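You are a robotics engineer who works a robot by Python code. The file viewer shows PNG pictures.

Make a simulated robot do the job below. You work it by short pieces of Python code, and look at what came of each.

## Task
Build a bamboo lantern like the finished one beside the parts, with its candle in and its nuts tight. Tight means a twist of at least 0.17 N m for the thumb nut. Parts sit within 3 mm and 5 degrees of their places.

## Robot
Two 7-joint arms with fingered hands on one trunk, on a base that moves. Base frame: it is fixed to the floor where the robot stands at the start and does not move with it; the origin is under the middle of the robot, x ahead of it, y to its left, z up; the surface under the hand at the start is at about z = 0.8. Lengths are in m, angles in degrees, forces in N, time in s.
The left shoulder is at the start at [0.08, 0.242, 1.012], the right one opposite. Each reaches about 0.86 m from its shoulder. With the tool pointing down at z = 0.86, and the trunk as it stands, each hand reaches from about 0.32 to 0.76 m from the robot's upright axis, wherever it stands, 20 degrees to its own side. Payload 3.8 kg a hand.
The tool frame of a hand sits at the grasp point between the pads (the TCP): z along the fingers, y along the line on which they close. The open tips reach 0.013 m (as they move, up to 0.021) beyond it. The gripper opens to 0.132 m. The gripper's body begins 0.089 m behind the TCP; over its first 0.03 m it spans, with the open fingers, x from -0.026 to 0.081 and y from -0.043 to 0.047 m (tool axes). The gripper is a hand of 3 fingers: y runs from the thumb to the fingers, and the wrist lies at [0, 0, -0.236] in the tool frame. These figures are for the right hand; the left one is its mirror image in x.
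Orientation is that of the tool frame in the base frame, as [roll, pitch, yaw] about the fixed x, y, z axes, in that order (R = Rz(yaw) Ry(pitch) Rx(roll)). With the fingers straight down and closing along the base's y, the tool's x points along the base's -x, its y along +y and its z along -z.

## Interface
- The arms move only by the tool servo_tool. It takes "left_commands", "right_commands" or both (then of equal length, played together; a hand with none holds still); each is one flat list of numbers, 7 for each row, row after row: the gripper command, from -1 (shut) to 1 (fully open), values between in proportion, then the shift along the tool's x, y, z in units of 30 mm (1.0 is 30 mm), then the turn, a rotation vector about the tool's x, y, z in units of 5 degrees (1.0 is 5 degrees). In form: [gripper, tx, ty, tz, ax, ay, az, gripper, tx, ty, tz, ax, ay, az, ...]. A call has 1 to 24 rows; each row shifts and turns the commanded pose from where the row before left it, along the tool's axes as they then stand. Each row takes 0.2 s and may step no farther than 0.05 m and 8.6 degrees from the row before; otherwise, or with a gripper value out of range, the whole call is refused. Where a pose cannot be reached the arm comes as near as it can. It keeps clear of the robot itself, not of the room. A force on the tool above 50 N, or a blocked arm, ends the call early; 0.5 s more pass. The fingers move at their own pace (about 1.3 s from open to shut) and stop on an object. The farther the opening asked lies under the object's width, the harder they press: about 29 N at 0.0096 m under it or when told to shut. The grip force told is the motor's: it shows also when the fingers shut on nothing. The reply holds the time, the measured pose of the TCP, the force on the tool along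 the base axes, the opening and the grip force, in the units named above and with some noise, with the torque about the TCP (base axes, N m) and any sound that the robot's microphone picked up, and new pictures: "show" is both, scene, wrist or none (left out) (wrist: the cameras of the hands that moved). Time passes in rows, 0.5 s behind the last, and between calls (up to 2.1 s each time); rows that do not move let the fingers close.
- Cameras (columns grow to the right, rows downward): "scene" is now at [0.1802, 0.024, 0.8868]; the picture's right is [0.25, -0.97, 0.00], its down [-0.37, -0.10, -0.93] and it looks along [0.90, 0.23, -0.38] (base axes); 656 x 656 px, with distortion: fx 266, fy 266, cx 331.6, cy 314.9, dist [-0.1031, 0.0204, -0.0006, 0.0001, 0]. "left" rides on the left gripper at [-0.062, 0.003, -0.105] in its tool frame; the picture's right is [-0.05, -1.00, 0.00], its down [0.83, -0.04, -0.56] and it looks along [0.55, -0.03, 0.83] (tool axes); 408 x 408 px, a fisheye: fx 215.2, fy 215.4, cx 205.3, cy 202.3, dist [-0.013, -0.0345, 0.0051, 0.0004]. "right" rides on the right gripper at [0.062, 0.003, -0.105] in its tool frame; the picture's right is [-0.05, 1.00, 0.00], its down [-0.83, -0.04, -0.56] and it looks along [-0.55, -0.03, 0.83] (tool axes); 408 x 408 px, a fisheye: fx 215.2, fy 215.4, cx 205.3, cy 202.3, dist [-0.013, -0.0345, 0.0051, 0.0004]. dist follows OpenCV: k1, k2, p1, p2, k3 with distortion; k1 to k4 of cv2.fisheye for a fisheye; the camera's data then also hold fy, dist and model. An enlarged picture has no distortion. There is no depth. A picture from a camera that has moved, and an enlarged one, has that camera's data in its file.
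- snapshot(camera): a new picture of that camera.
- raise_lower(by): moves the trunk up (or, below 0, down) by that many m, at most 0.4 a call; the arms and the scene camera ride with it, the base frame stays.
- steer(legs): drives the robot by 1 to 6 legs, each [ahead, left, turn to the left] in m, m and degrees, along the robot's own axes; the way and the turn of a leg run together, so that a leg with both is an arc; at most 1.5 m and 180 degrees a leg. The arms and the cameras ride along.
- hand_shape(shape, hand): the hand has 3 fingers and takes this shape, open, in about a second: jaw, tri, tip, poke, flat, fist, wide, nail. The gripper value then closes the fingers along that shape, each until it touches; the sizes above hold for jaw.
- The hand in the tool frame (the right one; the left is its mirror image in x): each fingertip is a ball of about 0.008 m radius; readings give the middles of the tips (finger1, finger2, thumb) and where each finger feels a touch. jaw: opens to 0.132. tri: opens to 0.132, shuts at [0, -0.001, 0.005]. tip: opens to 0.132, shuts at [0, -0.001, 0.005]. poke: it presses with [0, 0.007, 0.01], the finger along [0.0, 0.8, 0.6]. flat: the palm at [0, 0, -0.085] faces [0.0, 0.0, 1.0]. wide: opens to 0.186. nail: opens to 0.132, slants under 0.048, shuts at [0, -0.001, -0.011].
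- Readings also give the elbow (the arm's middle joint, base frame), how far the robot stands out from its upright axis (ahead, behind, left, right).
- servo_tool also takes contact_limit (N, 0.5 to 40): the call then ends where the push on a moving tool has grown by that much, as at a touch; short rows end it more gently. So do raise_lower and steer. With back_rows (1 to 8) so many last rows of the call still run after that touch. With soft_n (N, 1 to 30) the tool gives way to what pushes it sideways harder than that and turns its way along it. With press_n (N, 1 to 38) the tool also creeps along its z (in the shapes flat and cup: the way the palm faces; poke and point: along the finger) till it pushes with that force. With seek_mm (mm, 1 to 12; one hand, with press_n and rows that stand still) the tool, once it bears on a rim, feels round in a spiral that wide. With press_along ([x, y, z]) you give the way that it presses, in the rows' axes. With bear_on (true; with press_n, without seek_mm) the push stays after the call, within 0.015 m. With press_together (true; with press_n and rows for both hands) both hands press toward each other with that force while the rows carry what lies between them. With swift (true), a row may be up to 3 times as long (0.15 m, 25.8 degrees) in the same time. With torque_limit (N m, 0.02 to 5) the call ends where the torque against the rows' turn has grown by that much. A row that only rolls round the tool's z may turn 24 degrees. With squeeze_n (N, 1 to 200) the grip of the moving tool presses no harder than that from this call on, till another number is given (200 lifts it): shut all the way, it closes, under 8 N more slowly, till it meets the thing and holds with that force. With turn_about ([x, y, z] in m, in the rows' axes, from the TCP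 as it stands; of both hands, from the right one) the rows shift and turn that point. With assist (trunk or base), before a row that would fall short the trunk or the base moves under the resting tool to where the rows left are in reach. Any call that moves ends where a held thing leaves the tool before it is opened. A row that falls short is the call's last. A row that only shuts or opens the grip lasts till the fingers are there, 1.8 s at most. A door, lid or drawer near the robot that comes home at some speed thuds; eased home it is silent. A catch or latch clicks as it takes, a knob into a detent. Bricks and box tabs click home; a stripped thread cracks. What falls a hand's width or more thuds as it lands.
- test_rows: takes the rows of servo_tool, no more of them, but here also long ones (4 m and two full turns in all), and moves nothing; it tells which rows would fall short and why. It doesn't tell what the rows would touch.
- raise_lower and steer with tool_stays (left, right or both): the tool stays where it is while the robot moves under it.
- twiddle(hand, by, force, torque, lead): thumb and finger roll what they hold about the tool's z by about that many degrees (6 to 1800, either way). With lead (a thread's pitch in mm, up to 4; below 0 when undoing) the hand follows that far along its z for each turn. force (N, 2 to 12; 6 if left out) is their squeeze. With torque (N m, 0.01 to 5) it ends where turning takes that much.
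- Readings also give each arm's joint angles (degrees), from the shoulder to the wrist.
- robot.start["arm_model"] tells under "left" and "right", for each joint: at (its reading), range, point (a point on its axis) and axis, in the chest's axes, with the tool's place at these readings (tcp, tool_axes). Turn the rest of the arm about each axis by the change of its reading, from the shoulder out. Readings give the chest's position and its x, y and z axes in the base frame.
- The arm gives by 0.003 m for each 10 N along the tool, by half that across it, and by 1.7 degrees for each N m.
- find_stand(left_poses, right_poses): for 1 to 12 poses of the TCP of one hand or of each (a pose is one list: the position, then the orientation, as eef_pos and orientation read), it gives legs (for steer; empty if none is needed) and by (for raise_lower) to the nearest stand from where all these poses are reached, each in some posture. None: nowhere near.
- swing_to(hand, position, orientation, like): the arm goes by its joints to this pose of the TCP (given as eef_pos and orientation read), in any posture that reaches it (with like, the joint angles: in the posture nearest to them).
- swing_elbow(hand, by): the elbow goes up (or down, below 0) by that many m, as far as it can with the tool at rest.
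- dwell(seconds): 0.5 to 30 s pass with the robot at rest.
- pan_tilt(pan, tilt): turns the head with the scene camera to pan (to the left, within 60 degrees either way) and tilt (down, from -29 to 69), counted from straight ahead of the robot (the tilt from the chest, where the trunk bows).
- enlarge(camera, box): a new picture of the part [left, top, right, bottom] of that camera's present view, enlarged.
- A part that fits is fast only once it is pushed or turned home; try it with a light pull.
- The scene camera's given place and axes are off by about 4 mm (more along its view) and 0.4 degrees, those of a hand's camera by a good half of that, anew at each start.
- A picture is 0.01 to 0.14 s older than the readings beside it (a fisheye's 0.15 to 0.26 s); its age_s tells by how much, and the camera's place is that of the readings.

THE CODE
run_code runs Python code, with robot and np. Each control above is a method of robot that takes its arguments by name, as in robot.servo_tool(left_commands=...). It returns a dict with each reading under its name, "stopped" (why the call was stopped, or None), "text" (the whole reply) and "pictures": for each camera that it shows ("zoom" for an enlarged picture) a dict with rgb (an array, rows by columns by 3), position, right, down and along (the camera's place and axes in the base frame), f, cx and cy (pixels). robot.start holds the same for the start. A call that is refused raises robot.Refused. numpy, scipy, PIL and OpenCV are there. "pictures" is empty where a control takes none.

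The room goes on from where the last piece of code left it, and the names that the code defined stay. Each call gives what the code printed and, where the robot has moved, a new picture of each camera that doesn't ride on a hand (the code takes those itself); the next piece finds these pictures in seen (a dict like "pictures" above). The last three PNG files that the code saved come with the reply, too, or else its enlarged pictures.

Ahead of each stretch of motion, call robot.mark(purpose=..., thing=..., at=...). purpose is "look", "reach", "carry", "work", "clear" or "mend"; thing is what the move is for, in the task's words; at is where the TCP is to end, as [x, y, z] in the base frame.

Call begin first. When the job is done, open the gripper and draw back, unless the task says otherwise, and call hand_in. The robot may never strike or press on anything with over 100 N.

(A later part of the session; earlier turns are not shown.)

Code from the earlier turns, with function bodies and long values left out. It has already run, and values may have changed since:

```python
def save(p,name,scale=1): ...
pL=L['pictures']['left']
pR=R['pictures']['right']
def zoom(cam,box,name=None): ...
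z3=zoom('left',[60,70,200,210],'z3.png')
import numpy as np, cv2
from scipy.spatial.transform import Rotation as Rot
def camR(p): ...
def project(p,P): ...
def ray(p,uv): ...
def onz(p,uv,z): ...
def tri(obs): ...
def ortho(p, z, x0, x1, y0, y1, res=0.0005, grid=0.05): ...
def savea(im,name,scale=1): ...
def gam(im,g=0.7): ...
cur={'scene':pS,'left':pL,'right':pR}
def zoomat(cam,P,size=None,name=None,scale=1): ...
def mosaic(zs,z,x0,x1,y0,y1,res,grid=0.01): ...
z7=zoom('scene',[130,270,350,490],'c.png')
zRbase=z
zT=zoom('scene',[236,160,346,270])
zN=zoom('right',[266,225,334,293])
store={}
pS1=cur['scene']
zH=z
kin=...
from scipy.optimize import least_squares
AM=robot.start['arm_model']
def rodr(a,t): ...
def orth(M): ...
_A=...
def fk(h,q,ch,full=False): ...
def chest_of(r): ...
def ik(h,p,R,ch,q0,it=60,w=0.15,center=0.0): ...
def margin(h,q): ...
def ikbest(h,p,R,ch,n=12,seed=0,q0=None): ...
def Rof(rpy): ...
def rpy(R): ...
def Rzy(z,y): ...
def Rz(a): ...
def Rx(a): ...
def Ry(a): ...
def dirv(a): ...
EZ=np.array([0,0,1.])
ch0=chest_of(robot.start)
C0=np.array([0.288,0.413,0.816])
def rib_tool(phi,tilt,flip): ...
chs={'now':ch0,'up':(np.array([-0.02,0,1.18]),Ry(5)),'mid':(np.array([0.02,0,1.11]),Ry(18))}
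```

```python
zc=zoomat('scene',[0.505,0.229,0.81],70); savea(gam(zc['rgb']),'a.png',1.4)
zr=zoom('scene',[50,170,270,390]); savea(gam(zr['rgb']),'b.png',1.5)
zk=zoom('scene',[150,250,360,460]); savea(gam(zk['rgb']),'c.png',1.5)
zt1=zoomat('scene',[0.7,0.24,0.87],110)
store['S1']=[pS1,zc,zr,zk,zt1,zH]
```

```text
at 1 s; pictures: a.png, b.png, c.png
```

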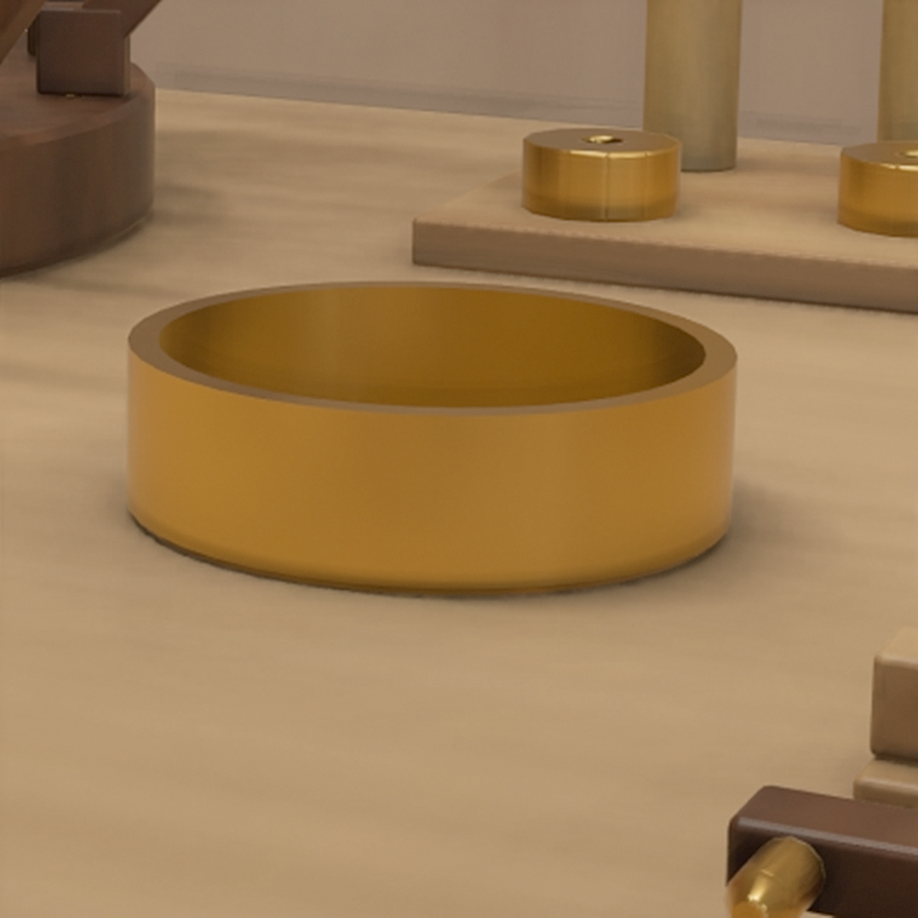

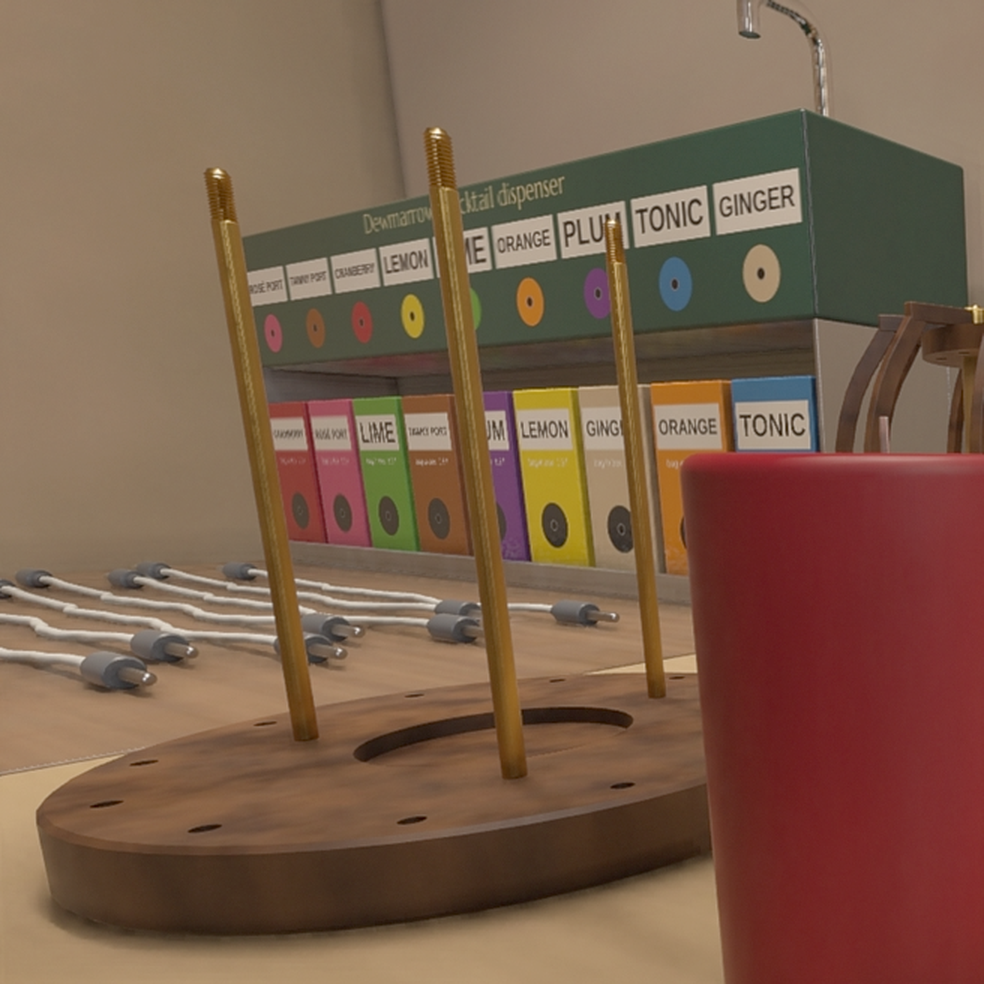

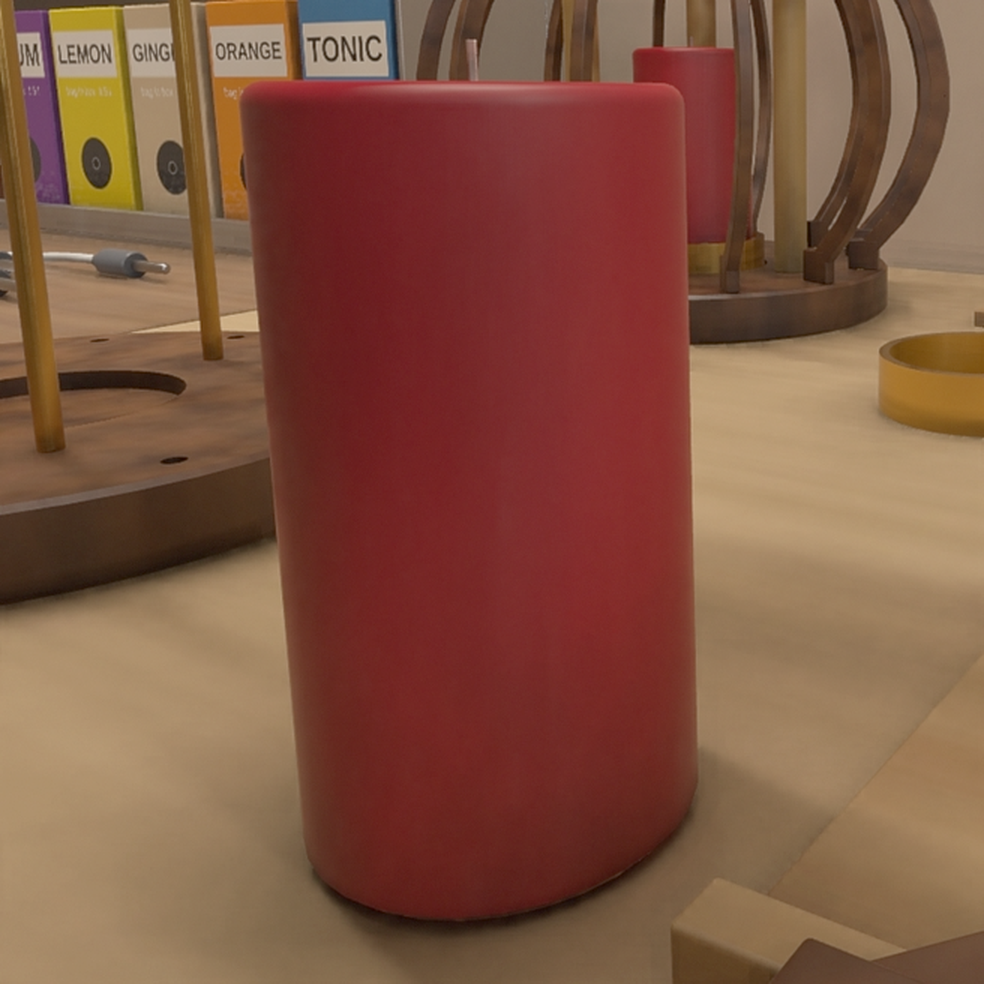

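```python
vis = r'''
from scipy import ndimage as ndi
CAL={c:np.zeros(6) for c in ('scene','left','right')}
def corr(p,cam,c=None):
    c=CAL[cam] if c is None else c
    R=camR(p); q=dict(p)
    q['position']=np.asarray(p['position'],float)+R.T@c[:3]
    R2=(R.T@Rot.from_rotvec(c[3:]).as_matrix()).T
    q['right'],q['down'],q['along']=R2
    return q
def patch(p,P,ex,ey,half,res):
    s=np.arange(-half,half+res/2,res); A,B=np.meshgrid(s,s)
    G=np.asarray(P)+A[...,None]*np.asarray(ex)+B[...,None]*np.asarray(ey)
    uv=np.nan_to_num(project(p,G),nan=-1e4).astype(np.float32)
    H,W=p['rgb'].shape[:2]
    ok=(uv[...,0].min()>0)and(uv[...,1].min()>0)and(uv[...,0].max()<W-1)and(uv[...,1].max()<H-1)
    im=cv2.remap(np.ascontiguousarray(p['rgb']).astype(np.uint8),uv[...,0],uv[...,1],cv2.INTER_CUBIC)
    return im,G,ok
def find_hole(p,P,rad=0.0028,search=0.004,res=0.0001,minc=0.25):
    # dark disc on a horizontal plane; returns pixel, contrast
    half=search+rad*1.9
    im,G,ok=patch(p,P,[1,0,0],[0,1,0],half,res)
    if not ok: return None
    g=im.astype(np.float32).mean(2)
    n=int(rad*1.7/res); yy,xx=np.mgrid[-n:n+1,-n:n+1]; rr=np.hypot(xx,yy)*res
    kin_=(rr<rad).astype(np.float32); kout=((rr>=rad)&(rr<rad*1.6)).astype(np.float32)
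    lg=np.log(g+8)
    sc=cv2.filter2D(lg,-1,kout/kout.sum()-kin_/kin_.sum())
    m=int(search/res); c=g.shape[0]//2; sub=sc[c-m:c+m+1,c-m:c+m+1]
    i,j=np.unravel_index(sub.argmax(),sub.shape); i+=c-m; j+=c-m
    if sc[i,j]<minc: return None
    # radial edge refine
    ang=np.radians(np.arange(0,360,10)); rs=np.arange(rad*0.6,rad*1.45,res/2)/res
    ci,cj=float(i),float(j); gs=ndi.gaussian_filter(g,1.0)
    for it in range(2):
        I=ci+np.outer(np.sin(ang),rs); J=cj+np.outer(np.cos(ang),rs)
        pr=ndi.map_coordinates(gs,[I,J],order=1,mode='nearest'); d=np.gradient(pr,axis=1); k=d.argmax(1); wt=d.max(1)
        x=cj+np.cos(ang)*rs[k]; y=ci+np.sin(ang)*rs[k]; w=np.clip(wt/np.median(wt),0,1)
        f=least_squares(lambda v:w*(np.hypot(x-v[0],y-v[1])-v[2]),[cj,ci,rad/res],loss='soft_l1',f_scale=0.7)
        cj,ci,r=f.x; rms=np.sqrt(np.mean(f.fun**2))*res
    X=np.asarray(P)+np.array([(cj-c)*res,(ci-c)*res,0])
    return project(p,X),float(sc[i,j]),r*res,rms,X
'''
open('vis.py','w').write(vis); exec(vis)
def holes_in(pics,cam,Ps,**kw):
    out={}
    for k,P in Ps.items():
        best=None
        for p in pics:
            if p.get('model'): continue
            q=corr(p,cam); f=find_hole(q,P,**kw)
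            if f is not None and f[3]<0.0003:
                d=np.linalg.norm(f[0]-np.array(p['rgb'].shape[:2])/2)-p['f']*0.3
                if best is None or d<best[0]: best=(d,p,f)
        if best: out[k]=(best[1],best[2])
    return out
def basepts(c,a0,r=0.087): return {('B',k):np.array(c)+r*dirv(a0+30*k) for k in range(12)}
hL=holes_in(store['L0_base'],'left',basepts([0.287,0.412,0.816],-2.6))
hR=holes_in(store['R0_base'],'right',basepts([0.291,0.418,0.816],-2.6))
for nm,h in (('L',hL),('R',hR)):
    for k,(p,f) in h.items(): print(nm,k,np.round(f[1:4],5),f[4])
savea(mosaic(store['R0_far'][:1],0.812,0.62,0.80,-0.04,0.14,0.0002),'a.png')
```

```text
L ('B', 0) [1.4976 0.0029 0.    ] [0.3739 0.4084 0.816 ]
L ('B', 1) [1.5469 0.0029 0.    ] [0.3642 0.4526 0.816 ]
L ('B', 2) [1.5305 0.0029 0.    ] [0.3337 0.4859 0.816 ]
L ('B', 3) [1.4389 0.0029 0.0001] [0.2906 0.4996 0.816 ]
L ('B', 5) [1.3833 0.0029 0.    ] [0.213  0.4594 0.816 ]
L ('B', 6) [1.3303 0.0029 0.0001] [0.1994 0.4163 0.816 ]
L ('B', 7) [1.3905 0.0029 0.0001] [0.2089 0.3721 0.816 ]
L ('B', 8) [1.3891 0.0029 0.0001] [0.2393 0.3386 0.816 ]
L ('B', 9) [1.4629 0.0029 0.    ] [0.2825 0.3251 0.816 ]
L ('B', 10) [1.3873 0.0029 0.    ] [0.3267 0.3347 0.816 ]
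L ('B', 11) [1.4952 0.0029 0.    ] [0.3602 0.3652 0.816 ]
R ('B', 0) [1.4353 0.003  0.0001] [0.3783 0.414  0.816 ]
R ('B', 1) [1.5138 0.0029 0.0001] [0.3689 0.4584 0.816 ]
R ('B', 2) [1.5675 0.003  0.0001] [0.3386 0.4922 0.816 ]
R ('B', 3) [1.5093 0.0029 0.0001] [0.2955 0.5061 0.816 ]
R ('B', 4) [0.4792 0.0028 0.0003] [0.2508 0.4963 0.816 ]
R ('B', 5) [1.3485 0.0029 0.0002] [0.2174 0.4656 0.816 ]
R ('B', 6) [1.232  0.0029 0.0001] [0.2035 0.4223 0.816 ]
R ('B', 7) [1.2667 0.0029 0.0002] [0.213  0.3778 0.816 ]
R ('B', 8) [1.3486 0.003  0.0001] [0.2435 0.3445 0.816 ]
R ('B', 9) [1.3654 0.003  0.0001] [0.2865 0.3306 0.816 ]
R ('B', 10) [1.3968 0.0029 0.0001] [0.3307 0.3401 0.816 ]
R ('B', 11) [1.3142 0.003  0.0001] [0.3643 0.3707 0.816 ]
at 1 s; pictures: a.png
```

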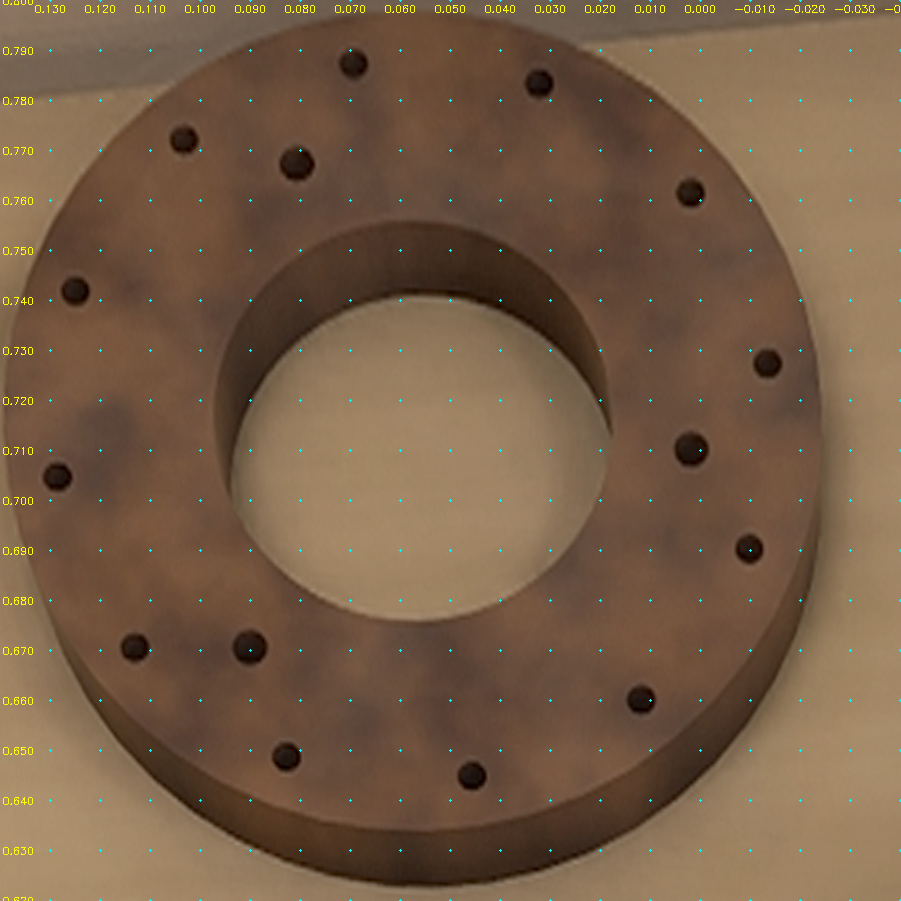

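```python
OBS=[]  # (cam,pic,uv,id,sigma_px)
def add(cam,p,uv,id,s=1.0,scale=1.0):
    uv=(np.array(uv,float)+0.5)/scale-0.5
    OBS.append((cam,{k:v for k,v in p.items() if k!='rgb'},uv,id,s))
for k,(p,f) in hL.items(): add('left',p,f[0],k,0.5)
for k,(p,f) in hR.items():
    if k[1]!=4: add('right',p,f[0],k,0.7)
for k,uv in {8:(412,821),9:(623,786),7:(205,829),6:(106,804),5:(144,763),4:(265,723),3:(415,696),2:(558,681),1:(677,678)}.items(): add('scene',zr,uv,('B',k),0.8,1.5)
for k,uv in {1:(218,171),2:(436,130),0:(613,221)}.items(): add('scene',zr,uv,('RT',k),1.5,1.5)
add('right',zRbase,(768,643),('RT',2),2,2); add('right',zRbase,(750,786),('RT',0),2,2)
add('left',z3,(109,256),('RT',0),1.5); add('left',z3,(265,379),('RT',2),1.5)
# nuts (top hole centres)
add('scene',zT,(306,769),'N0',1,1.5); add('scene',zT,(516,767),'N1',1,1.5); add('scene',zT,(671,778),'N2',1,1.5)
add('right',zN,(449,310),'N1',1,2.4); add('right',zN,(297,298),'N2',1,2.4)
add('scene',zc,(602,139),'N0',1,1.4)
# pin tips of first two ribs
add('scene',z7,(66,454),'P0',1.5); add('scene',z7,(536,521),'P1',1.5)
def addw(cam,pics,X,id,s=1.0):
    best=min([p for p in pics if not p.get('model')],key=lambda p:np.nan_to_num(np.linalg.norm(project(p,np.array(X))-np.array(p['rgb'].shape[:2])/2),nan=1e9))
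    add(cam,best,project(best,np.array(X)),id,s)
addw('right',store['R0_ribs'],[0.2212,0.1015,0.82],'P0',1.5); addw('right',store['R0_ribs'],[0.2275,0.0408,0.82],'P1',1.5)
addw('left',store['L0_ribs'],[0.2222,0.1030,0.82],'P0',1.5); addw('left',store['L0_ribs'],[0.2288,0.0420,0.82],'P1',1.5)
addw('right',store['R0_ribs'],[0.3727,0.1310,0.82],'Q0',1.5); addw('left',store['L0_ribs'],[0.3747,0.1337,0.82],'Q0',1.5); add('scene',z7,(425,76),'Q0',1.5)
addw('right',store['R0_ribs'],[0.3790,0.0700,0.82],'Q1',1.5); addw('left',store['L0_ribs'],[0.3813,0.0724,0.82],'Q1',1.5); add('scene',z7,(611,85),'Q1',1.5)
PAR=dict(bx=0.288,by=0.413,bz=0.816,ba=-2.6,br=0.087,rr=0.057,rh=0.165)
def modelpt(id,P):
    c=np.array([P['bx'],P['by'],P['bz']])
    if id[0]=='B': return c+P['br']*dirv(P['ba']+30*id[1])
    if id[0]=='RT': return c+P['rr']*dirv(P['ba']+15+120*id[1])+P['rh']*EZ
PTS={}
def ba(verbose=True):
    free=sorted({o[3] for o in OBS if isinstance(o[3],str)})
    for f in free:
        if f not in PTS: PTS[f]=tri([(corr(o[1],o[0]),o[2]) for o in OBS if o[3]==f])[0]
    keys=list(PAR); cams=['scene','left','right']
    x0=np.r_[np.concatenate([CAL[c] for c in cams]),[PAR[k] for k in keys],np.concatenate([PTS[f] for f in free])]
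    sig={'scene':[.003,.003,.005]+[np.radians(.35)]*3,'left':[.0016,.0016,.0026]+[np.radians(.2)]*3,'right':[.0016,.0016,.0026]+[np.radians(.2)]*3}
    def un(x):
        cal={c:x[6*i:6*i+6] for i,c in enumerate(cams)}; P=dict(zip(keys,x[18:18+len(keys)])); pts=dict(zip(free,x[18+len(keys):].reshape(-1,3))); return cal,P,pts
    def res(x):
        cal,P,pts=un(x); r=[]
        for cam,p,uv,id,s in OBS:
            X=pts[id] if isinstance(id,str) else modelpt(id,P)
            r.append((project(corr(p,cam,cal[cam]),X)-uv)/s)
        return np.r_[np.concatenate(r),np.concatenate([cal[c]/np.array(sig[c]) for c in cams])]
    f=least_squares(res,x0,x_scale='jac',loss='soft_l1',f_scale=2)
    cal,P,pts=un(f.x); CAL.update(cal); PAR.update(P); PTS.update(pts)
    if verbose:
        for c in cams: print(c,cal[c][:3]*1000,np.degrees(cal[c][3:]))
        print({k:round(v,4) for k,v in P.items()}); print(pts)
        r=f.fun[:2*len(OBS)].reshape(-1,2); print('rms',np.sqrt((r**2).mean()))
        for o,rr in zip(OBS,r):
            if np.abs(rr).max()>2.5: print(o[0],o[3],rr)
ba()
```

```text
scene [  2.2857  -0.8167 -10.2546] [-0.1726 -0.0745 -0.3556]
left [ 0.1498 -0.5482  0.469 ] [-0.0491 -0.1252  0.1154]
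right [1.7645 0.4893 0.2025] [ 0.0302 -0.0398 -0.1237]
{'bx': np.float64(0.2896), 'by': np.float64(0.4096), 'bz': np.float64(0.8239), 'ba': np.float64(-2.7856), 'br': np.float64(0.0855), 'rr': np.float64(0.0557), 'rh': np.float64(0.1649)}
{'N0': array([0.6727, 0.2883, 0.8176]), 'N1': array([0.6682, 0.2316, 0.821 ]), 'N2': array([0.6618, 0.1912, 0.821 ]), 'P0': array([0.2211, 0.1031, 0.8179]), 'P1': array([0.2276, 0.042 , 0.818 ]), 'Q0': array([0.3738, 0.1332, 0.8176]), 'Q1': array([0.3802, 0.0719, 0.8181])}
rms 0.3277679473222832
at 1 s; pictures: none, as the robot has not moved
```

```python
def Rdown(c,h='left'):
    # tool straight down, camera toward azimuth c
    x=-dirv(c) if h=='left' else dirv(c); z=-EZ
    return np.stack([x,np.cross(z,x),z],1)
def Rside(az,h,pitch=0):
    # tool pointing to azimuth az, pitched down, camera on top
    a=np.radians(pitch); z=np.cos(a)*dirv(az)-np.sin(a)*EZ; up=np.sin(a)*dirv(az)+np.cos(a)*EZ
    x=-up if h=='left' else up
    return np.stack([x,np.cross(z,x),z],1)
def chk(nm,h,p,R,ch=None,n=4):
    o=ikbest(h,p,R,ch or ch0,n=n,q0=np.array(robot.start[h+'_joint angles']))
    print('%-16s'%nm,h,' ; '.join('%4.1f '%m+str(np.round(q).astype(int)) for m,q in o[:2]) if o else 'none')
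chk('cup','left',[0.505,0.229,0.815],Rdown(-38))
for z in (1.02,0.92,0.84): chk('centre %.2f'%z,'left',[0.289,0.411,z],Rdown(-38))
for z in (0.89,0.95,1.02): chk('candle %.2f'%z,'left',[0.265,0.18,z],Rdown(-38))
chk('ring','left',[0.657,0.07,0.815],Rdown(-10)); chk('ring wide','left',[0.716,0.058,0.815],Rdown(-10))
chk('ring place','left',[0.23,0.43,1.01],Rdown(-22))
for p in ([0.673,0.288,0.82],[0.662,0.191,0.82]): chk('nut','left',p,Rdown(0))
rods=[np.array([0.289,0.411,0])+0.056*dirv(12.3+120*k) for k in range(3)]
for p in rods: chk('nut place','left',p+1.0*EZ,Rdown(0)); chk('tube vert','left',p+1.12*EZ,Rdown(0))
for h in ('left','right'):
    for az in (0,15,30,45): chk('tube pick %d'%az,h,[0.70,0.28,0.915],Rside(az,h))
for k,h,azs in ((0,'right',(90,105)),(0,'left',(90,-90,-60)),(1,'left',(-90,-60,-120)),(2,'right',(70,90)),(2,'left',(90,120,-30))):
    for az in azs:
        for z in (1.11,0.94): chk('rod%d az%d %.2f'%(k,az,z),h,rods[k]+z*EZ,Rside(az,h))
```

```text
cup              left 34.4 [127  78 -95 110 102 -77 109] ; 29.2 [112  77 -76 110 -83  86 -70]
centre 1.02      left  9.9 [  97  137  -40  123  -49  102 -103] ;  1.0 [-53  95 119 119 -58 114 -91]
centre 0.92      left 10.1 [-32  89  86 131 -68 105 -91] ; 10.1 [-31  89  86 131 -68 105 -91]
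centre 0.84      left  8.0 [-30  85  69 136 -80  94 -92] ;  8.0 [-30  85  69 136 -80  94 -92]
candle 0.89      left none
candle 0.95      left  3.6 [  9 132  62 140 -43  79 -50] ;  3.6 [ 11 132  59 140 -42  79 -51]
candle 1.02      left 13.3 [ 20 134  60 130 -33  89 -55] ; 12.7 [ 22 134  57 130 -33  88 -56]
ring             left 28.3 [124  36 -86  53 -80  87 -57] ;  8.2 [ 125  -15   89   53  103   99 -110]
ring wide        left none
ring place       left  1.0 [-52  82 120 126 -54 114 -81] ;  1.0 [-52  82 120 126 -54 114 -81]
nut              left 27.2 [118  58 -83  55 -81  88 -67] ; 18.7 [ 123    5   96   55   96   96 -124]
nut              left 28.2 [121  51 -85  61 -80  87 -54] ; 16.3 [ 126   -7   96   61   97   97 -117]
nut place        left 16.1 [ 84 131 -35 116 126 -97 113] ;  1.0 [-29 102  92 112 -65 114 -55]
tube vert        left  5.3 [ 61 138  -6  95 -44 110 -75] ;  5.3 [ 61 138  -6  95 -44 110 -75]
nut place        left  2.0 [ 109  145  -55  125  126 -103  105] ;  1.0 [-49  84 113 122 -60 114 -63]
tube vert        left none
nut place        left 10.7 [ 97 136 -35 133 135 -98 126] ;  1.0 [-27  99 100 129 -52 114 -37]
tube vert        left  2.3 [  77  138   -6  111  145 -113  122] ;  2.1 [ 77 138  -6 111 -35 113 -57]
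tube pick 0      left 31.0 [ 50  29   4 113  -1 -44 115] ;  1.9 [ 68  74 -45 114 162  54   5]
tube pick 15     left 32.2 [ 54  17   3 112 -27 -53 121] ; 11.1 [ 54  18   2 112 153  53 -57]
tube pick 30     left 34.4 [ 59  11  -2 105 -50 -62 133] ; 25.7 [ 60   3   5 105 127  55 -54]
tube pick 45     left 29.6 [ 67   7  -4  93 -67 -73 142] ; 23.4 [ 67   0   3  93 108  66 -40]
tube pick 0      right none
tube pick 15     right 17.3 [ 129   -6 -108   44   12  -59 -153] ; 10.1 [ 136   -9 -125   44 -154   56   36]
tube pick 30     right 28.5 [ 130    6 -110   58   -2  -49 -143] ; 16.1 [ 92  -7 -35  57 145  33 -28]
tube pick 45     right 36.4 [ 126   13 -106   60  -25  -34 -131] ;  9.0 [110  14 -76  60 155  26  15]
rod0 az90 1.11   right 24.0 [ 116    1  -51   86 -133   29  -63] ; 19.6 [ 150   14  -91   87  -32  -18 -119]
rod0 az90 0.94   right 17.4 [  88   -6  -54   85 -135   24  -89] ; 17.4 [  88   -6  -54   85 -135   24  -89]
rod0 az105 1.11  right 25.2 [ 119    2  -51   74  -73   26 -119] ; 24.7 [ 118    2  -50   74  -75   26 -118]
rod0 az105 0.94  right 18.8 [  95   -4  -53   72  -76   28 -142] ; 18.6 [  94   -4  -52   72  -76   28 -141]
rod0 az90 1.11   left  4.4 [ 79  -1  12 140  77  83 -93]
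rod0 az90 0.94   left  5.4 [ 43  -4   3 139  78  89 -58] ;  5.4 [ 43  -5   3 139  78  89 -58]
rod0 az-90 1.11  left  7.3 [  34   70   53   83  -22  108 -132] ;  7.3 [  34   70   53   83  -22  108 -132]
rod0 az-90 0.94  left  8.1 [ 75 116 -89  86  18 107 139] ;  1.0 [  23   56   46   84  -32  114 -154]
rod0 az-60 1.11  left 27.7 [  19   60   74  105  -39   87 -122] ; 27.2 [  20   60   74  105  -40   88 -122]
rod0 az-60 0.94  left 20.5 [  14   39   65  106  -46   94 -143] ; 20.4 [  14   39   65  106  -47   95 -143]
rod1 az-90 1.11  left  2.1 [  20   67   71   88  -14  113 -126] ;  2.1 [  20   67   71   88  -14  113 -126]
rod1 az-90 0.94  left  1.0 [  -8   62   50   88  -17  114 -171] ;  1.0 [  -8   62   50   88  -17  114 -171]
rod1 az-60 1.11  left 20.1 [   5   56   90  104  -29   95 -123] ; 19.9 [   6   56   90  104  -29   95 -122]
rod1 az-60 0.94  left 11.9 [   3   36   75  105  -37  103 -146] ; 11.9 [   3   36   75  105  -37  103 -145]
rod1 az-120 1.11 left none
rod1 az-120 0.94 left none
rod2 az70 1.11   right 10.7 [ 159   15  -85  115   13  -59 -151]
rod2 az70 0.94   right none
rod2 az90 1.11   right 17.3 [ 107    2  -48  110 -147   46  -52] ; 15.3 [ 155   23  -90  111  -14  -32 -133]
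rod2 az90 0.94   right 15.2 [  69   -6  -53  109 -149   40  -89] ; 15.1 [  69   -6  -53  109 -149   40  -88]
rod2 az90 1.11   left none
rod2 az90 0.94   left none
rod2 az120 1.11  left 15.0 [  80    5    4  129 -135  -96   91] ; 14.9 [ 80  -2   8 129  42  91 -84]
rod2 az120 0.94  left 10.6 [ 50 -11   5 128  47 104 -55] ; 10.6 [ 50 -11   5 128  47 104 -55]
rod2 az-30 1.11  left  1.0 [ 24  48 103 143 -58  86 -81] ;  1.0 [ 22  48 103 143 -58  85 -82]
rod2 az-30 0.94  left none
at 1 s; pictures: none, as the robot has not moved
```

```python
robot.mark(purpose='reach',thing='candle cup',at=[0.505,0.229,0.82])
r=robot.raise_lower(by=0.15,tool_stays='both')
print(r['text'])
ST=r
```

```text
clock: 4.2
left_eef_pos: [0.3492, 0.2656, 1.0905]
left_orientation: [-180.0, -0.2, 180.0]
left_ft_force: [0.4, -0.8, 0.0]
left_torque: [0.01, -0.02, 0.01]
left_gripper_width: 0.1318
left_finger_force: 0.0
left_shape: jaw
left_fingertips: [[-0.0115, 0.0742, 0.005], [0.0121, 0.0734, 0.0054], [0.0002, -0.0751, 0.0037]]
left_joint angles: [-10.0, 146.2, 26.2, 116.4, -41.5, 65.9, -54.2]
left_elbow: [0.1115, 0.4101, 1.4279]
right_eef_pos: [0.3029, -0.0288, 1.1035]
right_orientation: [179.9, -0.1, -180.0]
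right_ft_force: [0.9, 0.0, 0.3]
right_torque: [0.02, 0.01, 0.01]
right_gripper_width: 0.1316
right_finger_force: 0.0
right_shape: jaw
right_fingertips: [[0.0121, 0.0742, 0.0054], [-0.0126, 0.0739, 0.0049], [-0.0004, -0.0744, 0.0041]]
right_joint angles: [108.1, 44.4, -60.2, 118.4, -68.0, 98.1, -169.2]
right_elbow: [0.3329, -0.3221, 1.2873]
trunk travel left (down, up): [-0.475, 0.007]
robot x, y, heading: [-0.0003, 0.0022, 0.4]
stands out: [0.438, 0.28, 0.49, 0.384]
chest position: [-0.0093, -0.0004, 1.1775]
chest axes: [[0.9867, 0.0, -0.1627], [0.0, 1.0, -0.0001], [0.1627, 0.0001, 0.9867]]
head pan, tilt: [34.2, 10.0]
at 4 s; pictures: scene
```

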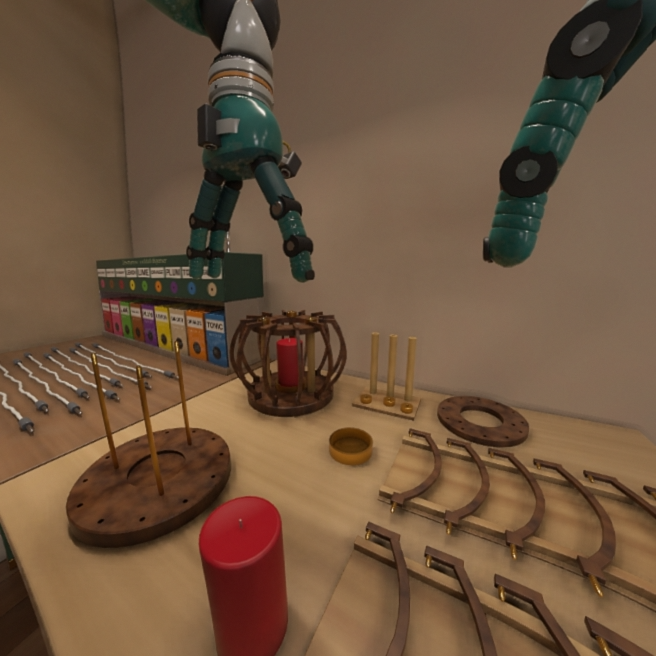

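```python
def snap(cam):
    r=robot.snapshot(camera=cam); cur[cam]=r['pictures'][cam]; return cur[cam]
pS2=snap('scene'); print({a:b for a,b in pS2.items() if a!='rgb'})
pL2=snap('left'); pR2=snap('right')
print(pL2['position'],pR2['position'])
zH2=zoom('scene',[130,40,380,290]); savea(gam(zH2['rgb']),'a.png',1.5)
zb2=zoom('scene',[40,335,260,555]); savea(gam(zb2['rgb']),'b.png',1.5)
zf2=zoom('scene',[320,320,470,470]); savea(gam(zf2['rgb']),'c.png',1.5)
```

```text
{'position': array([0.1874, 0.0542, 1.0887]), 'right': array([ 0.5628, -0.8266,  0.0001]), 'down': array([-0.1428, -0.0973, -0.9849]), 'along': array([ 0.8142,  0.5543, -0.1729]), 'f': 266.0, 'cx': 331.6, 'cy': 314.9, 'fy': 266.0, 'dist': array([-0.1031,  0.0204, -0.0006,  0.0001,  0.    ]), 'model': 'radial', 'age_s': 0.043}
[0.413  0.2692 1.1949] [ 0.2425 -0.0261  1.2087]
at 4 s; pictures: a.png, b.png, c.png
```

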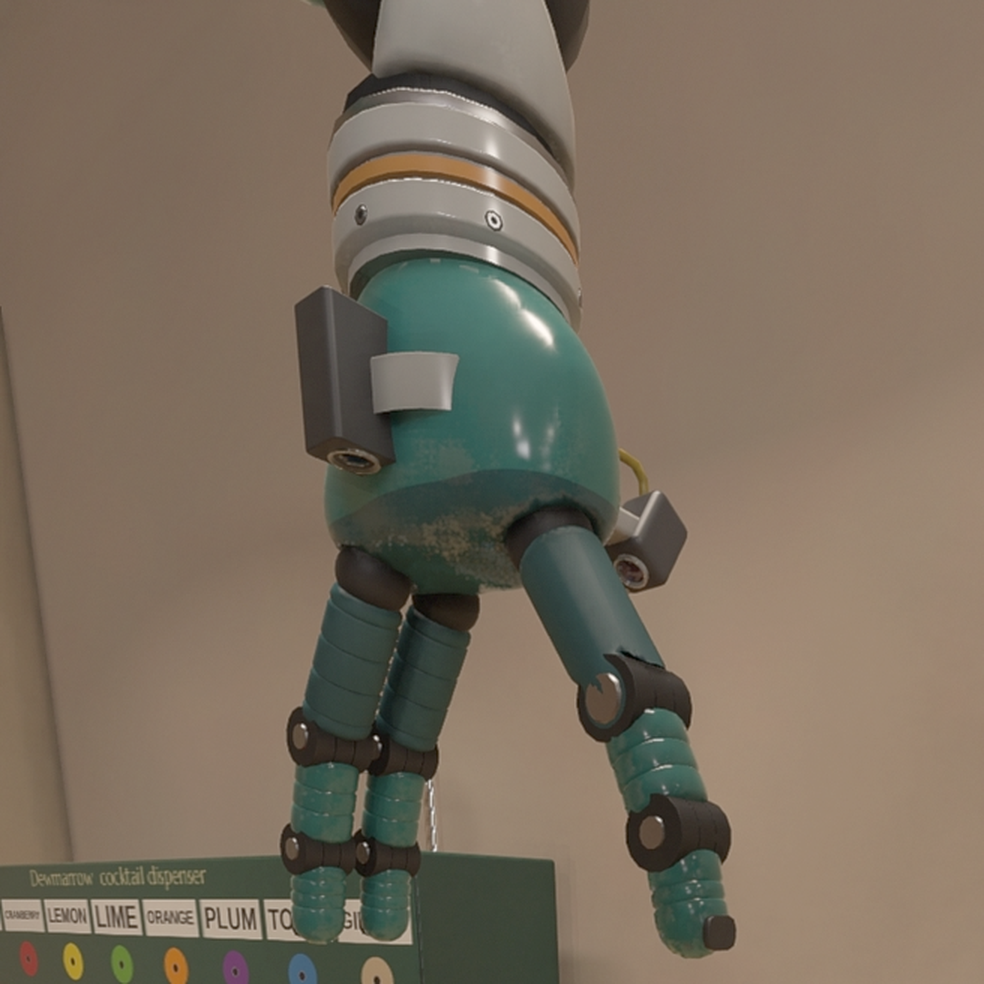

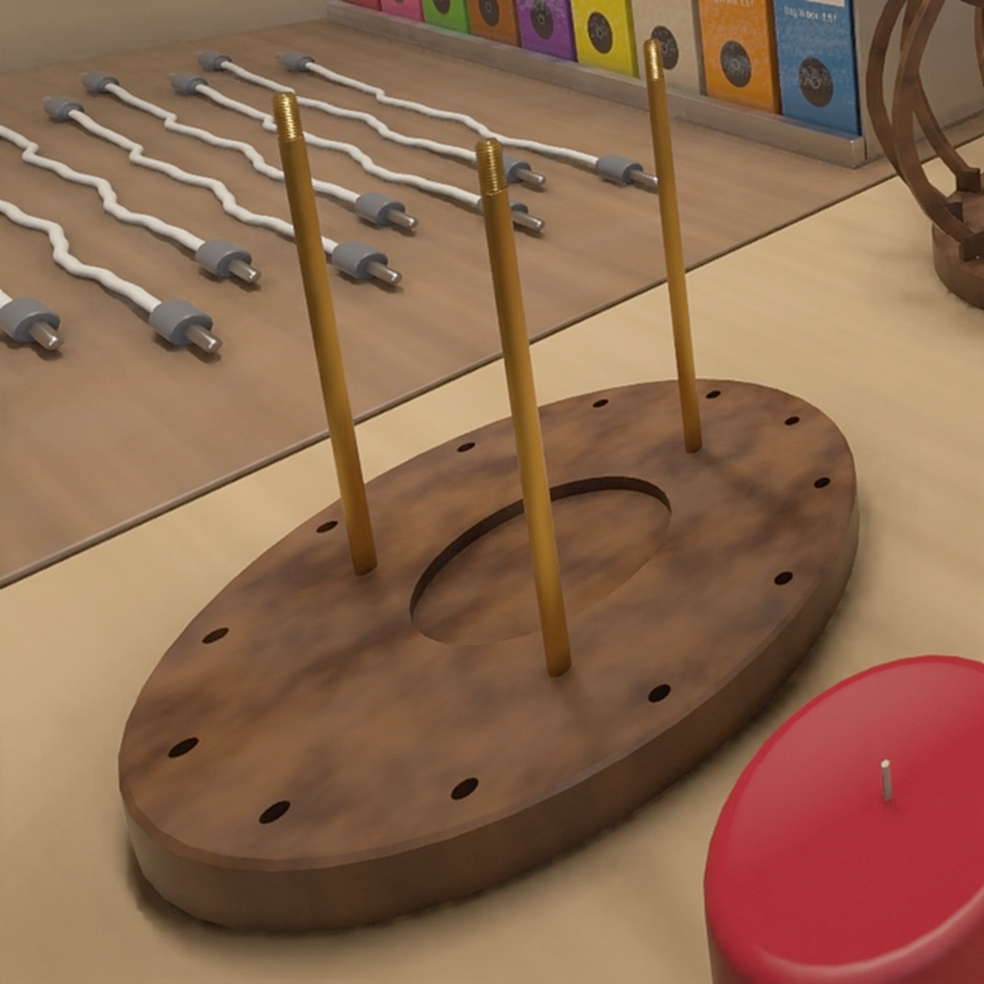

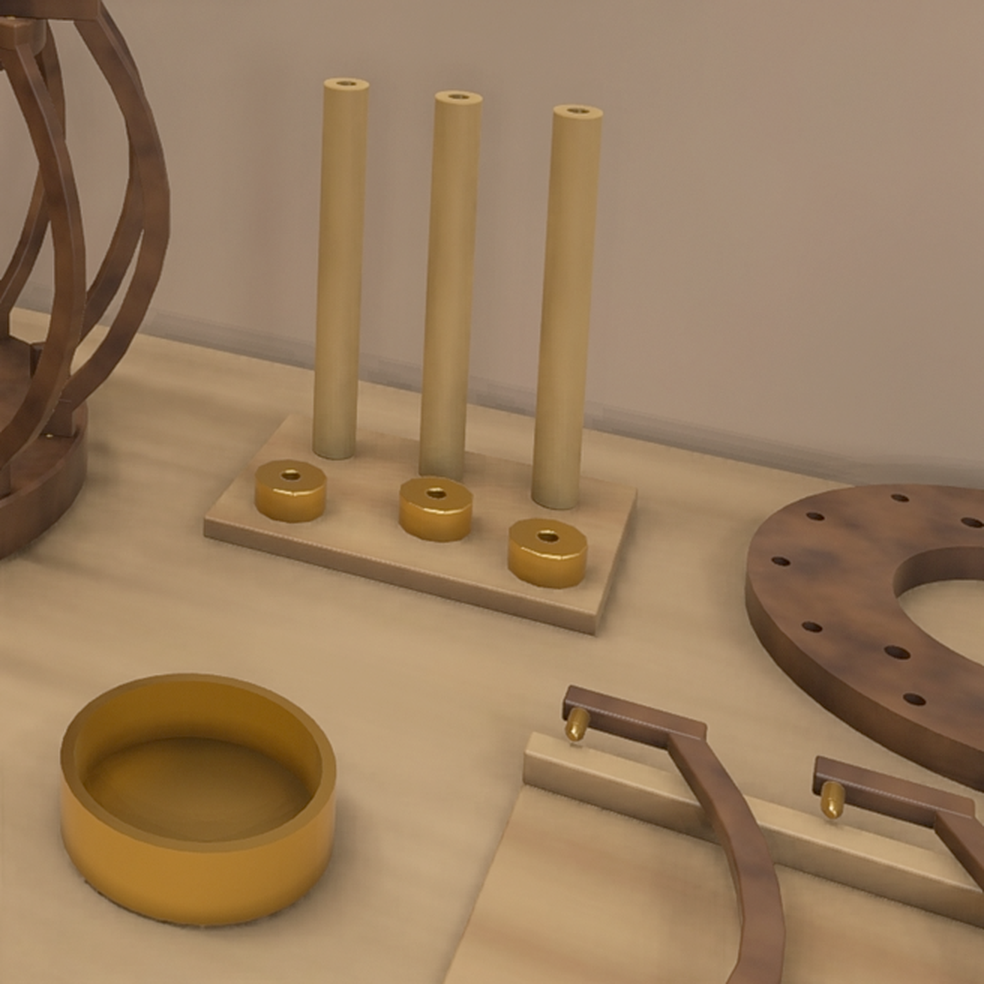

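```python
def cam_tool(h):
    s=-1 if h=='left' else 1
    return np.array([s*0.062,0.003,-0.105])
def cmp(r,pics):
    ch=chest_of(r)
    for h,p in pics.items():
        pf,Rf=fk(h,r[h+'_joint angles'],ch); Rr=Rof(r[h+'_orientation']); pr=np.array(r[h+'_eef_pos'])
        print(h,'read',pr,'fk',pf,'cam-impl',p['position']-Rr@cam_tool(h),'dR fk-read',np.degrees(Rot.from_matrix(Rf@Rr.T).as_rotvec()))
        print('   cam axes in tool',(camR(p)@Rr).round(4).tolist())
cmp(robot.start,{'left':pL,'right':pR}); cmp(ST,{'left':pL2,'right':pR2})
zs=[zoomat('scene',np.array([0.289,0.41,0.823])+0.06*dirv(a)) for a in (0,90,180,270)]
store['S2_base']=zs
c=[PAR['bx'],PAR['by'],PAR['bz']]
hS=holes_in(zs,'scene',basepts(c,PAR['ba'],PAR['br']),search=0.008)
for k,(p,f) in hS.items(): print(k,np.round(f[1:4],5),f[4]-basepts(c,PAR['ba'],PAR['br'])[k])
zsL2=[zoomat('left',[x,y,0.82]) for x in (0.22,0.29,0.36) for y in (0.34,0.41,0.48)]
zsR2=[zoomat('right',[x,y,0.82]) for x in (0.22,0.29,0.36) for y in (0.34,0.44)]
hL2=holes_in(zsL2,'left',basepts(c,PAR['ba'],PAR['br'])); hR2=holes_in(zsR2,'right',basepts(c,PAR['ba'],PAR['br']))
for nm,h in (('L',hL2),('R',hR2)):
    print(nm,np.array([f[4]-basepts(c,PAR['ba'],PAR['br'])[k] for k,(p,f) in h.items()]).mean(0),len(h))
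```

```text
left read [0.3514 0.2659 1.0908] fk [0.3514 0.2651 1.091 ] cam-impl [0.349  0.2664 1.0913] dR fk-read [ 0.0749 -0.1831 -0.0236]
   cam axes in tool [[-0.0521, -0.9986, -0.0013], [0.8313, -0.0427, -0.5541], [0.5533, -0.0299, 0.8324]]
right read [ 0.3019 -0.0291  1.1045] fk [ 0.3037 -0.0286  1.1052] cam-impl [ 0.3022 -0.0291  1.1026] dR fk-read [ 0.0129 -0.0602 -0.0071]
   cam axes in tool [[-0.0526, 0.9986, -0.0008], [-0.8303, -0.0442, -0.5555], [-0.5548, -0.0285, 0.8315]]
left read [0.3492 0.2656 1.0905] fk [0.3514 0.2645 1.0911] cam-impl [0.3506 0.2662 1.0901] dR fk-read [-0.0583 -0.1115 -0.0274]
   cam axes in tool [[-0.054, -0.9985, -0.0014], [0.831, -0.0442, -0.5545], [0.5537, -0.0311, 0.8322]]
right read [ 0.3029 -0.0288  1.1035] fk [ 0.3031 -0.0298  1.1047] cam-impl [ 0.3043 -0.0289  1.1036] dR fk-read [-0.0605  0.0645  0.0182]
   cam axes in tool [[-0.0514, 0.9987, -0.0001], [-0.8301, -0.0427, -0.556], [-0.5552, -0.0285, 0.8312]]
('B', 0) [1.4086 0.0029 0.    ] [0.0011 0.0022 0.    ]
('B', 1) [1.4564 0.0028 0.0001] [0.0011 0.0023 0.    ]
('B', 2) [1.4005 0.0028 0.    ] [0.0009 0.0024 0.    ]
('B', 3) [1.3289 0.0029 0.    ] [0.0007 0.0023 0.    ]
('B', 4) [1.2984 0.0029 0.0001] [0.0005 0.0022 0.    ]
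('B', 5) [1.2149 0.0029 0.    ] [0.0004 0.0021 0.    ]
('B', 6) [1.2606 0.0029 0.    ] [0.0004 0.0019 0.    ]
('B', 7) [1.3164 0.0029 0.    ] [0.0004 0.0018 0.    ]
('B', 8) [1.346  0.0029 0.    ] [0.0006 0.0017 0.    ]
('B', 9) [1.4109 0.0029 0.    ] [0.0008 0.0017 0.    ]
('B', 10) [1.4176 0.0029 0.    ] [0.001  0.0018 0.    ]
('B', 11) [1.279  0.0029 0.    ] [0.0011 0.002  0.    ]
L [ 0.0012 -0.0009  0.    ] 11
R [0.0029 0.0037 0.    ] 12
at 4 s; pictures: 123_zoom.png, 124_zoom.png, 125_zoom.png
```

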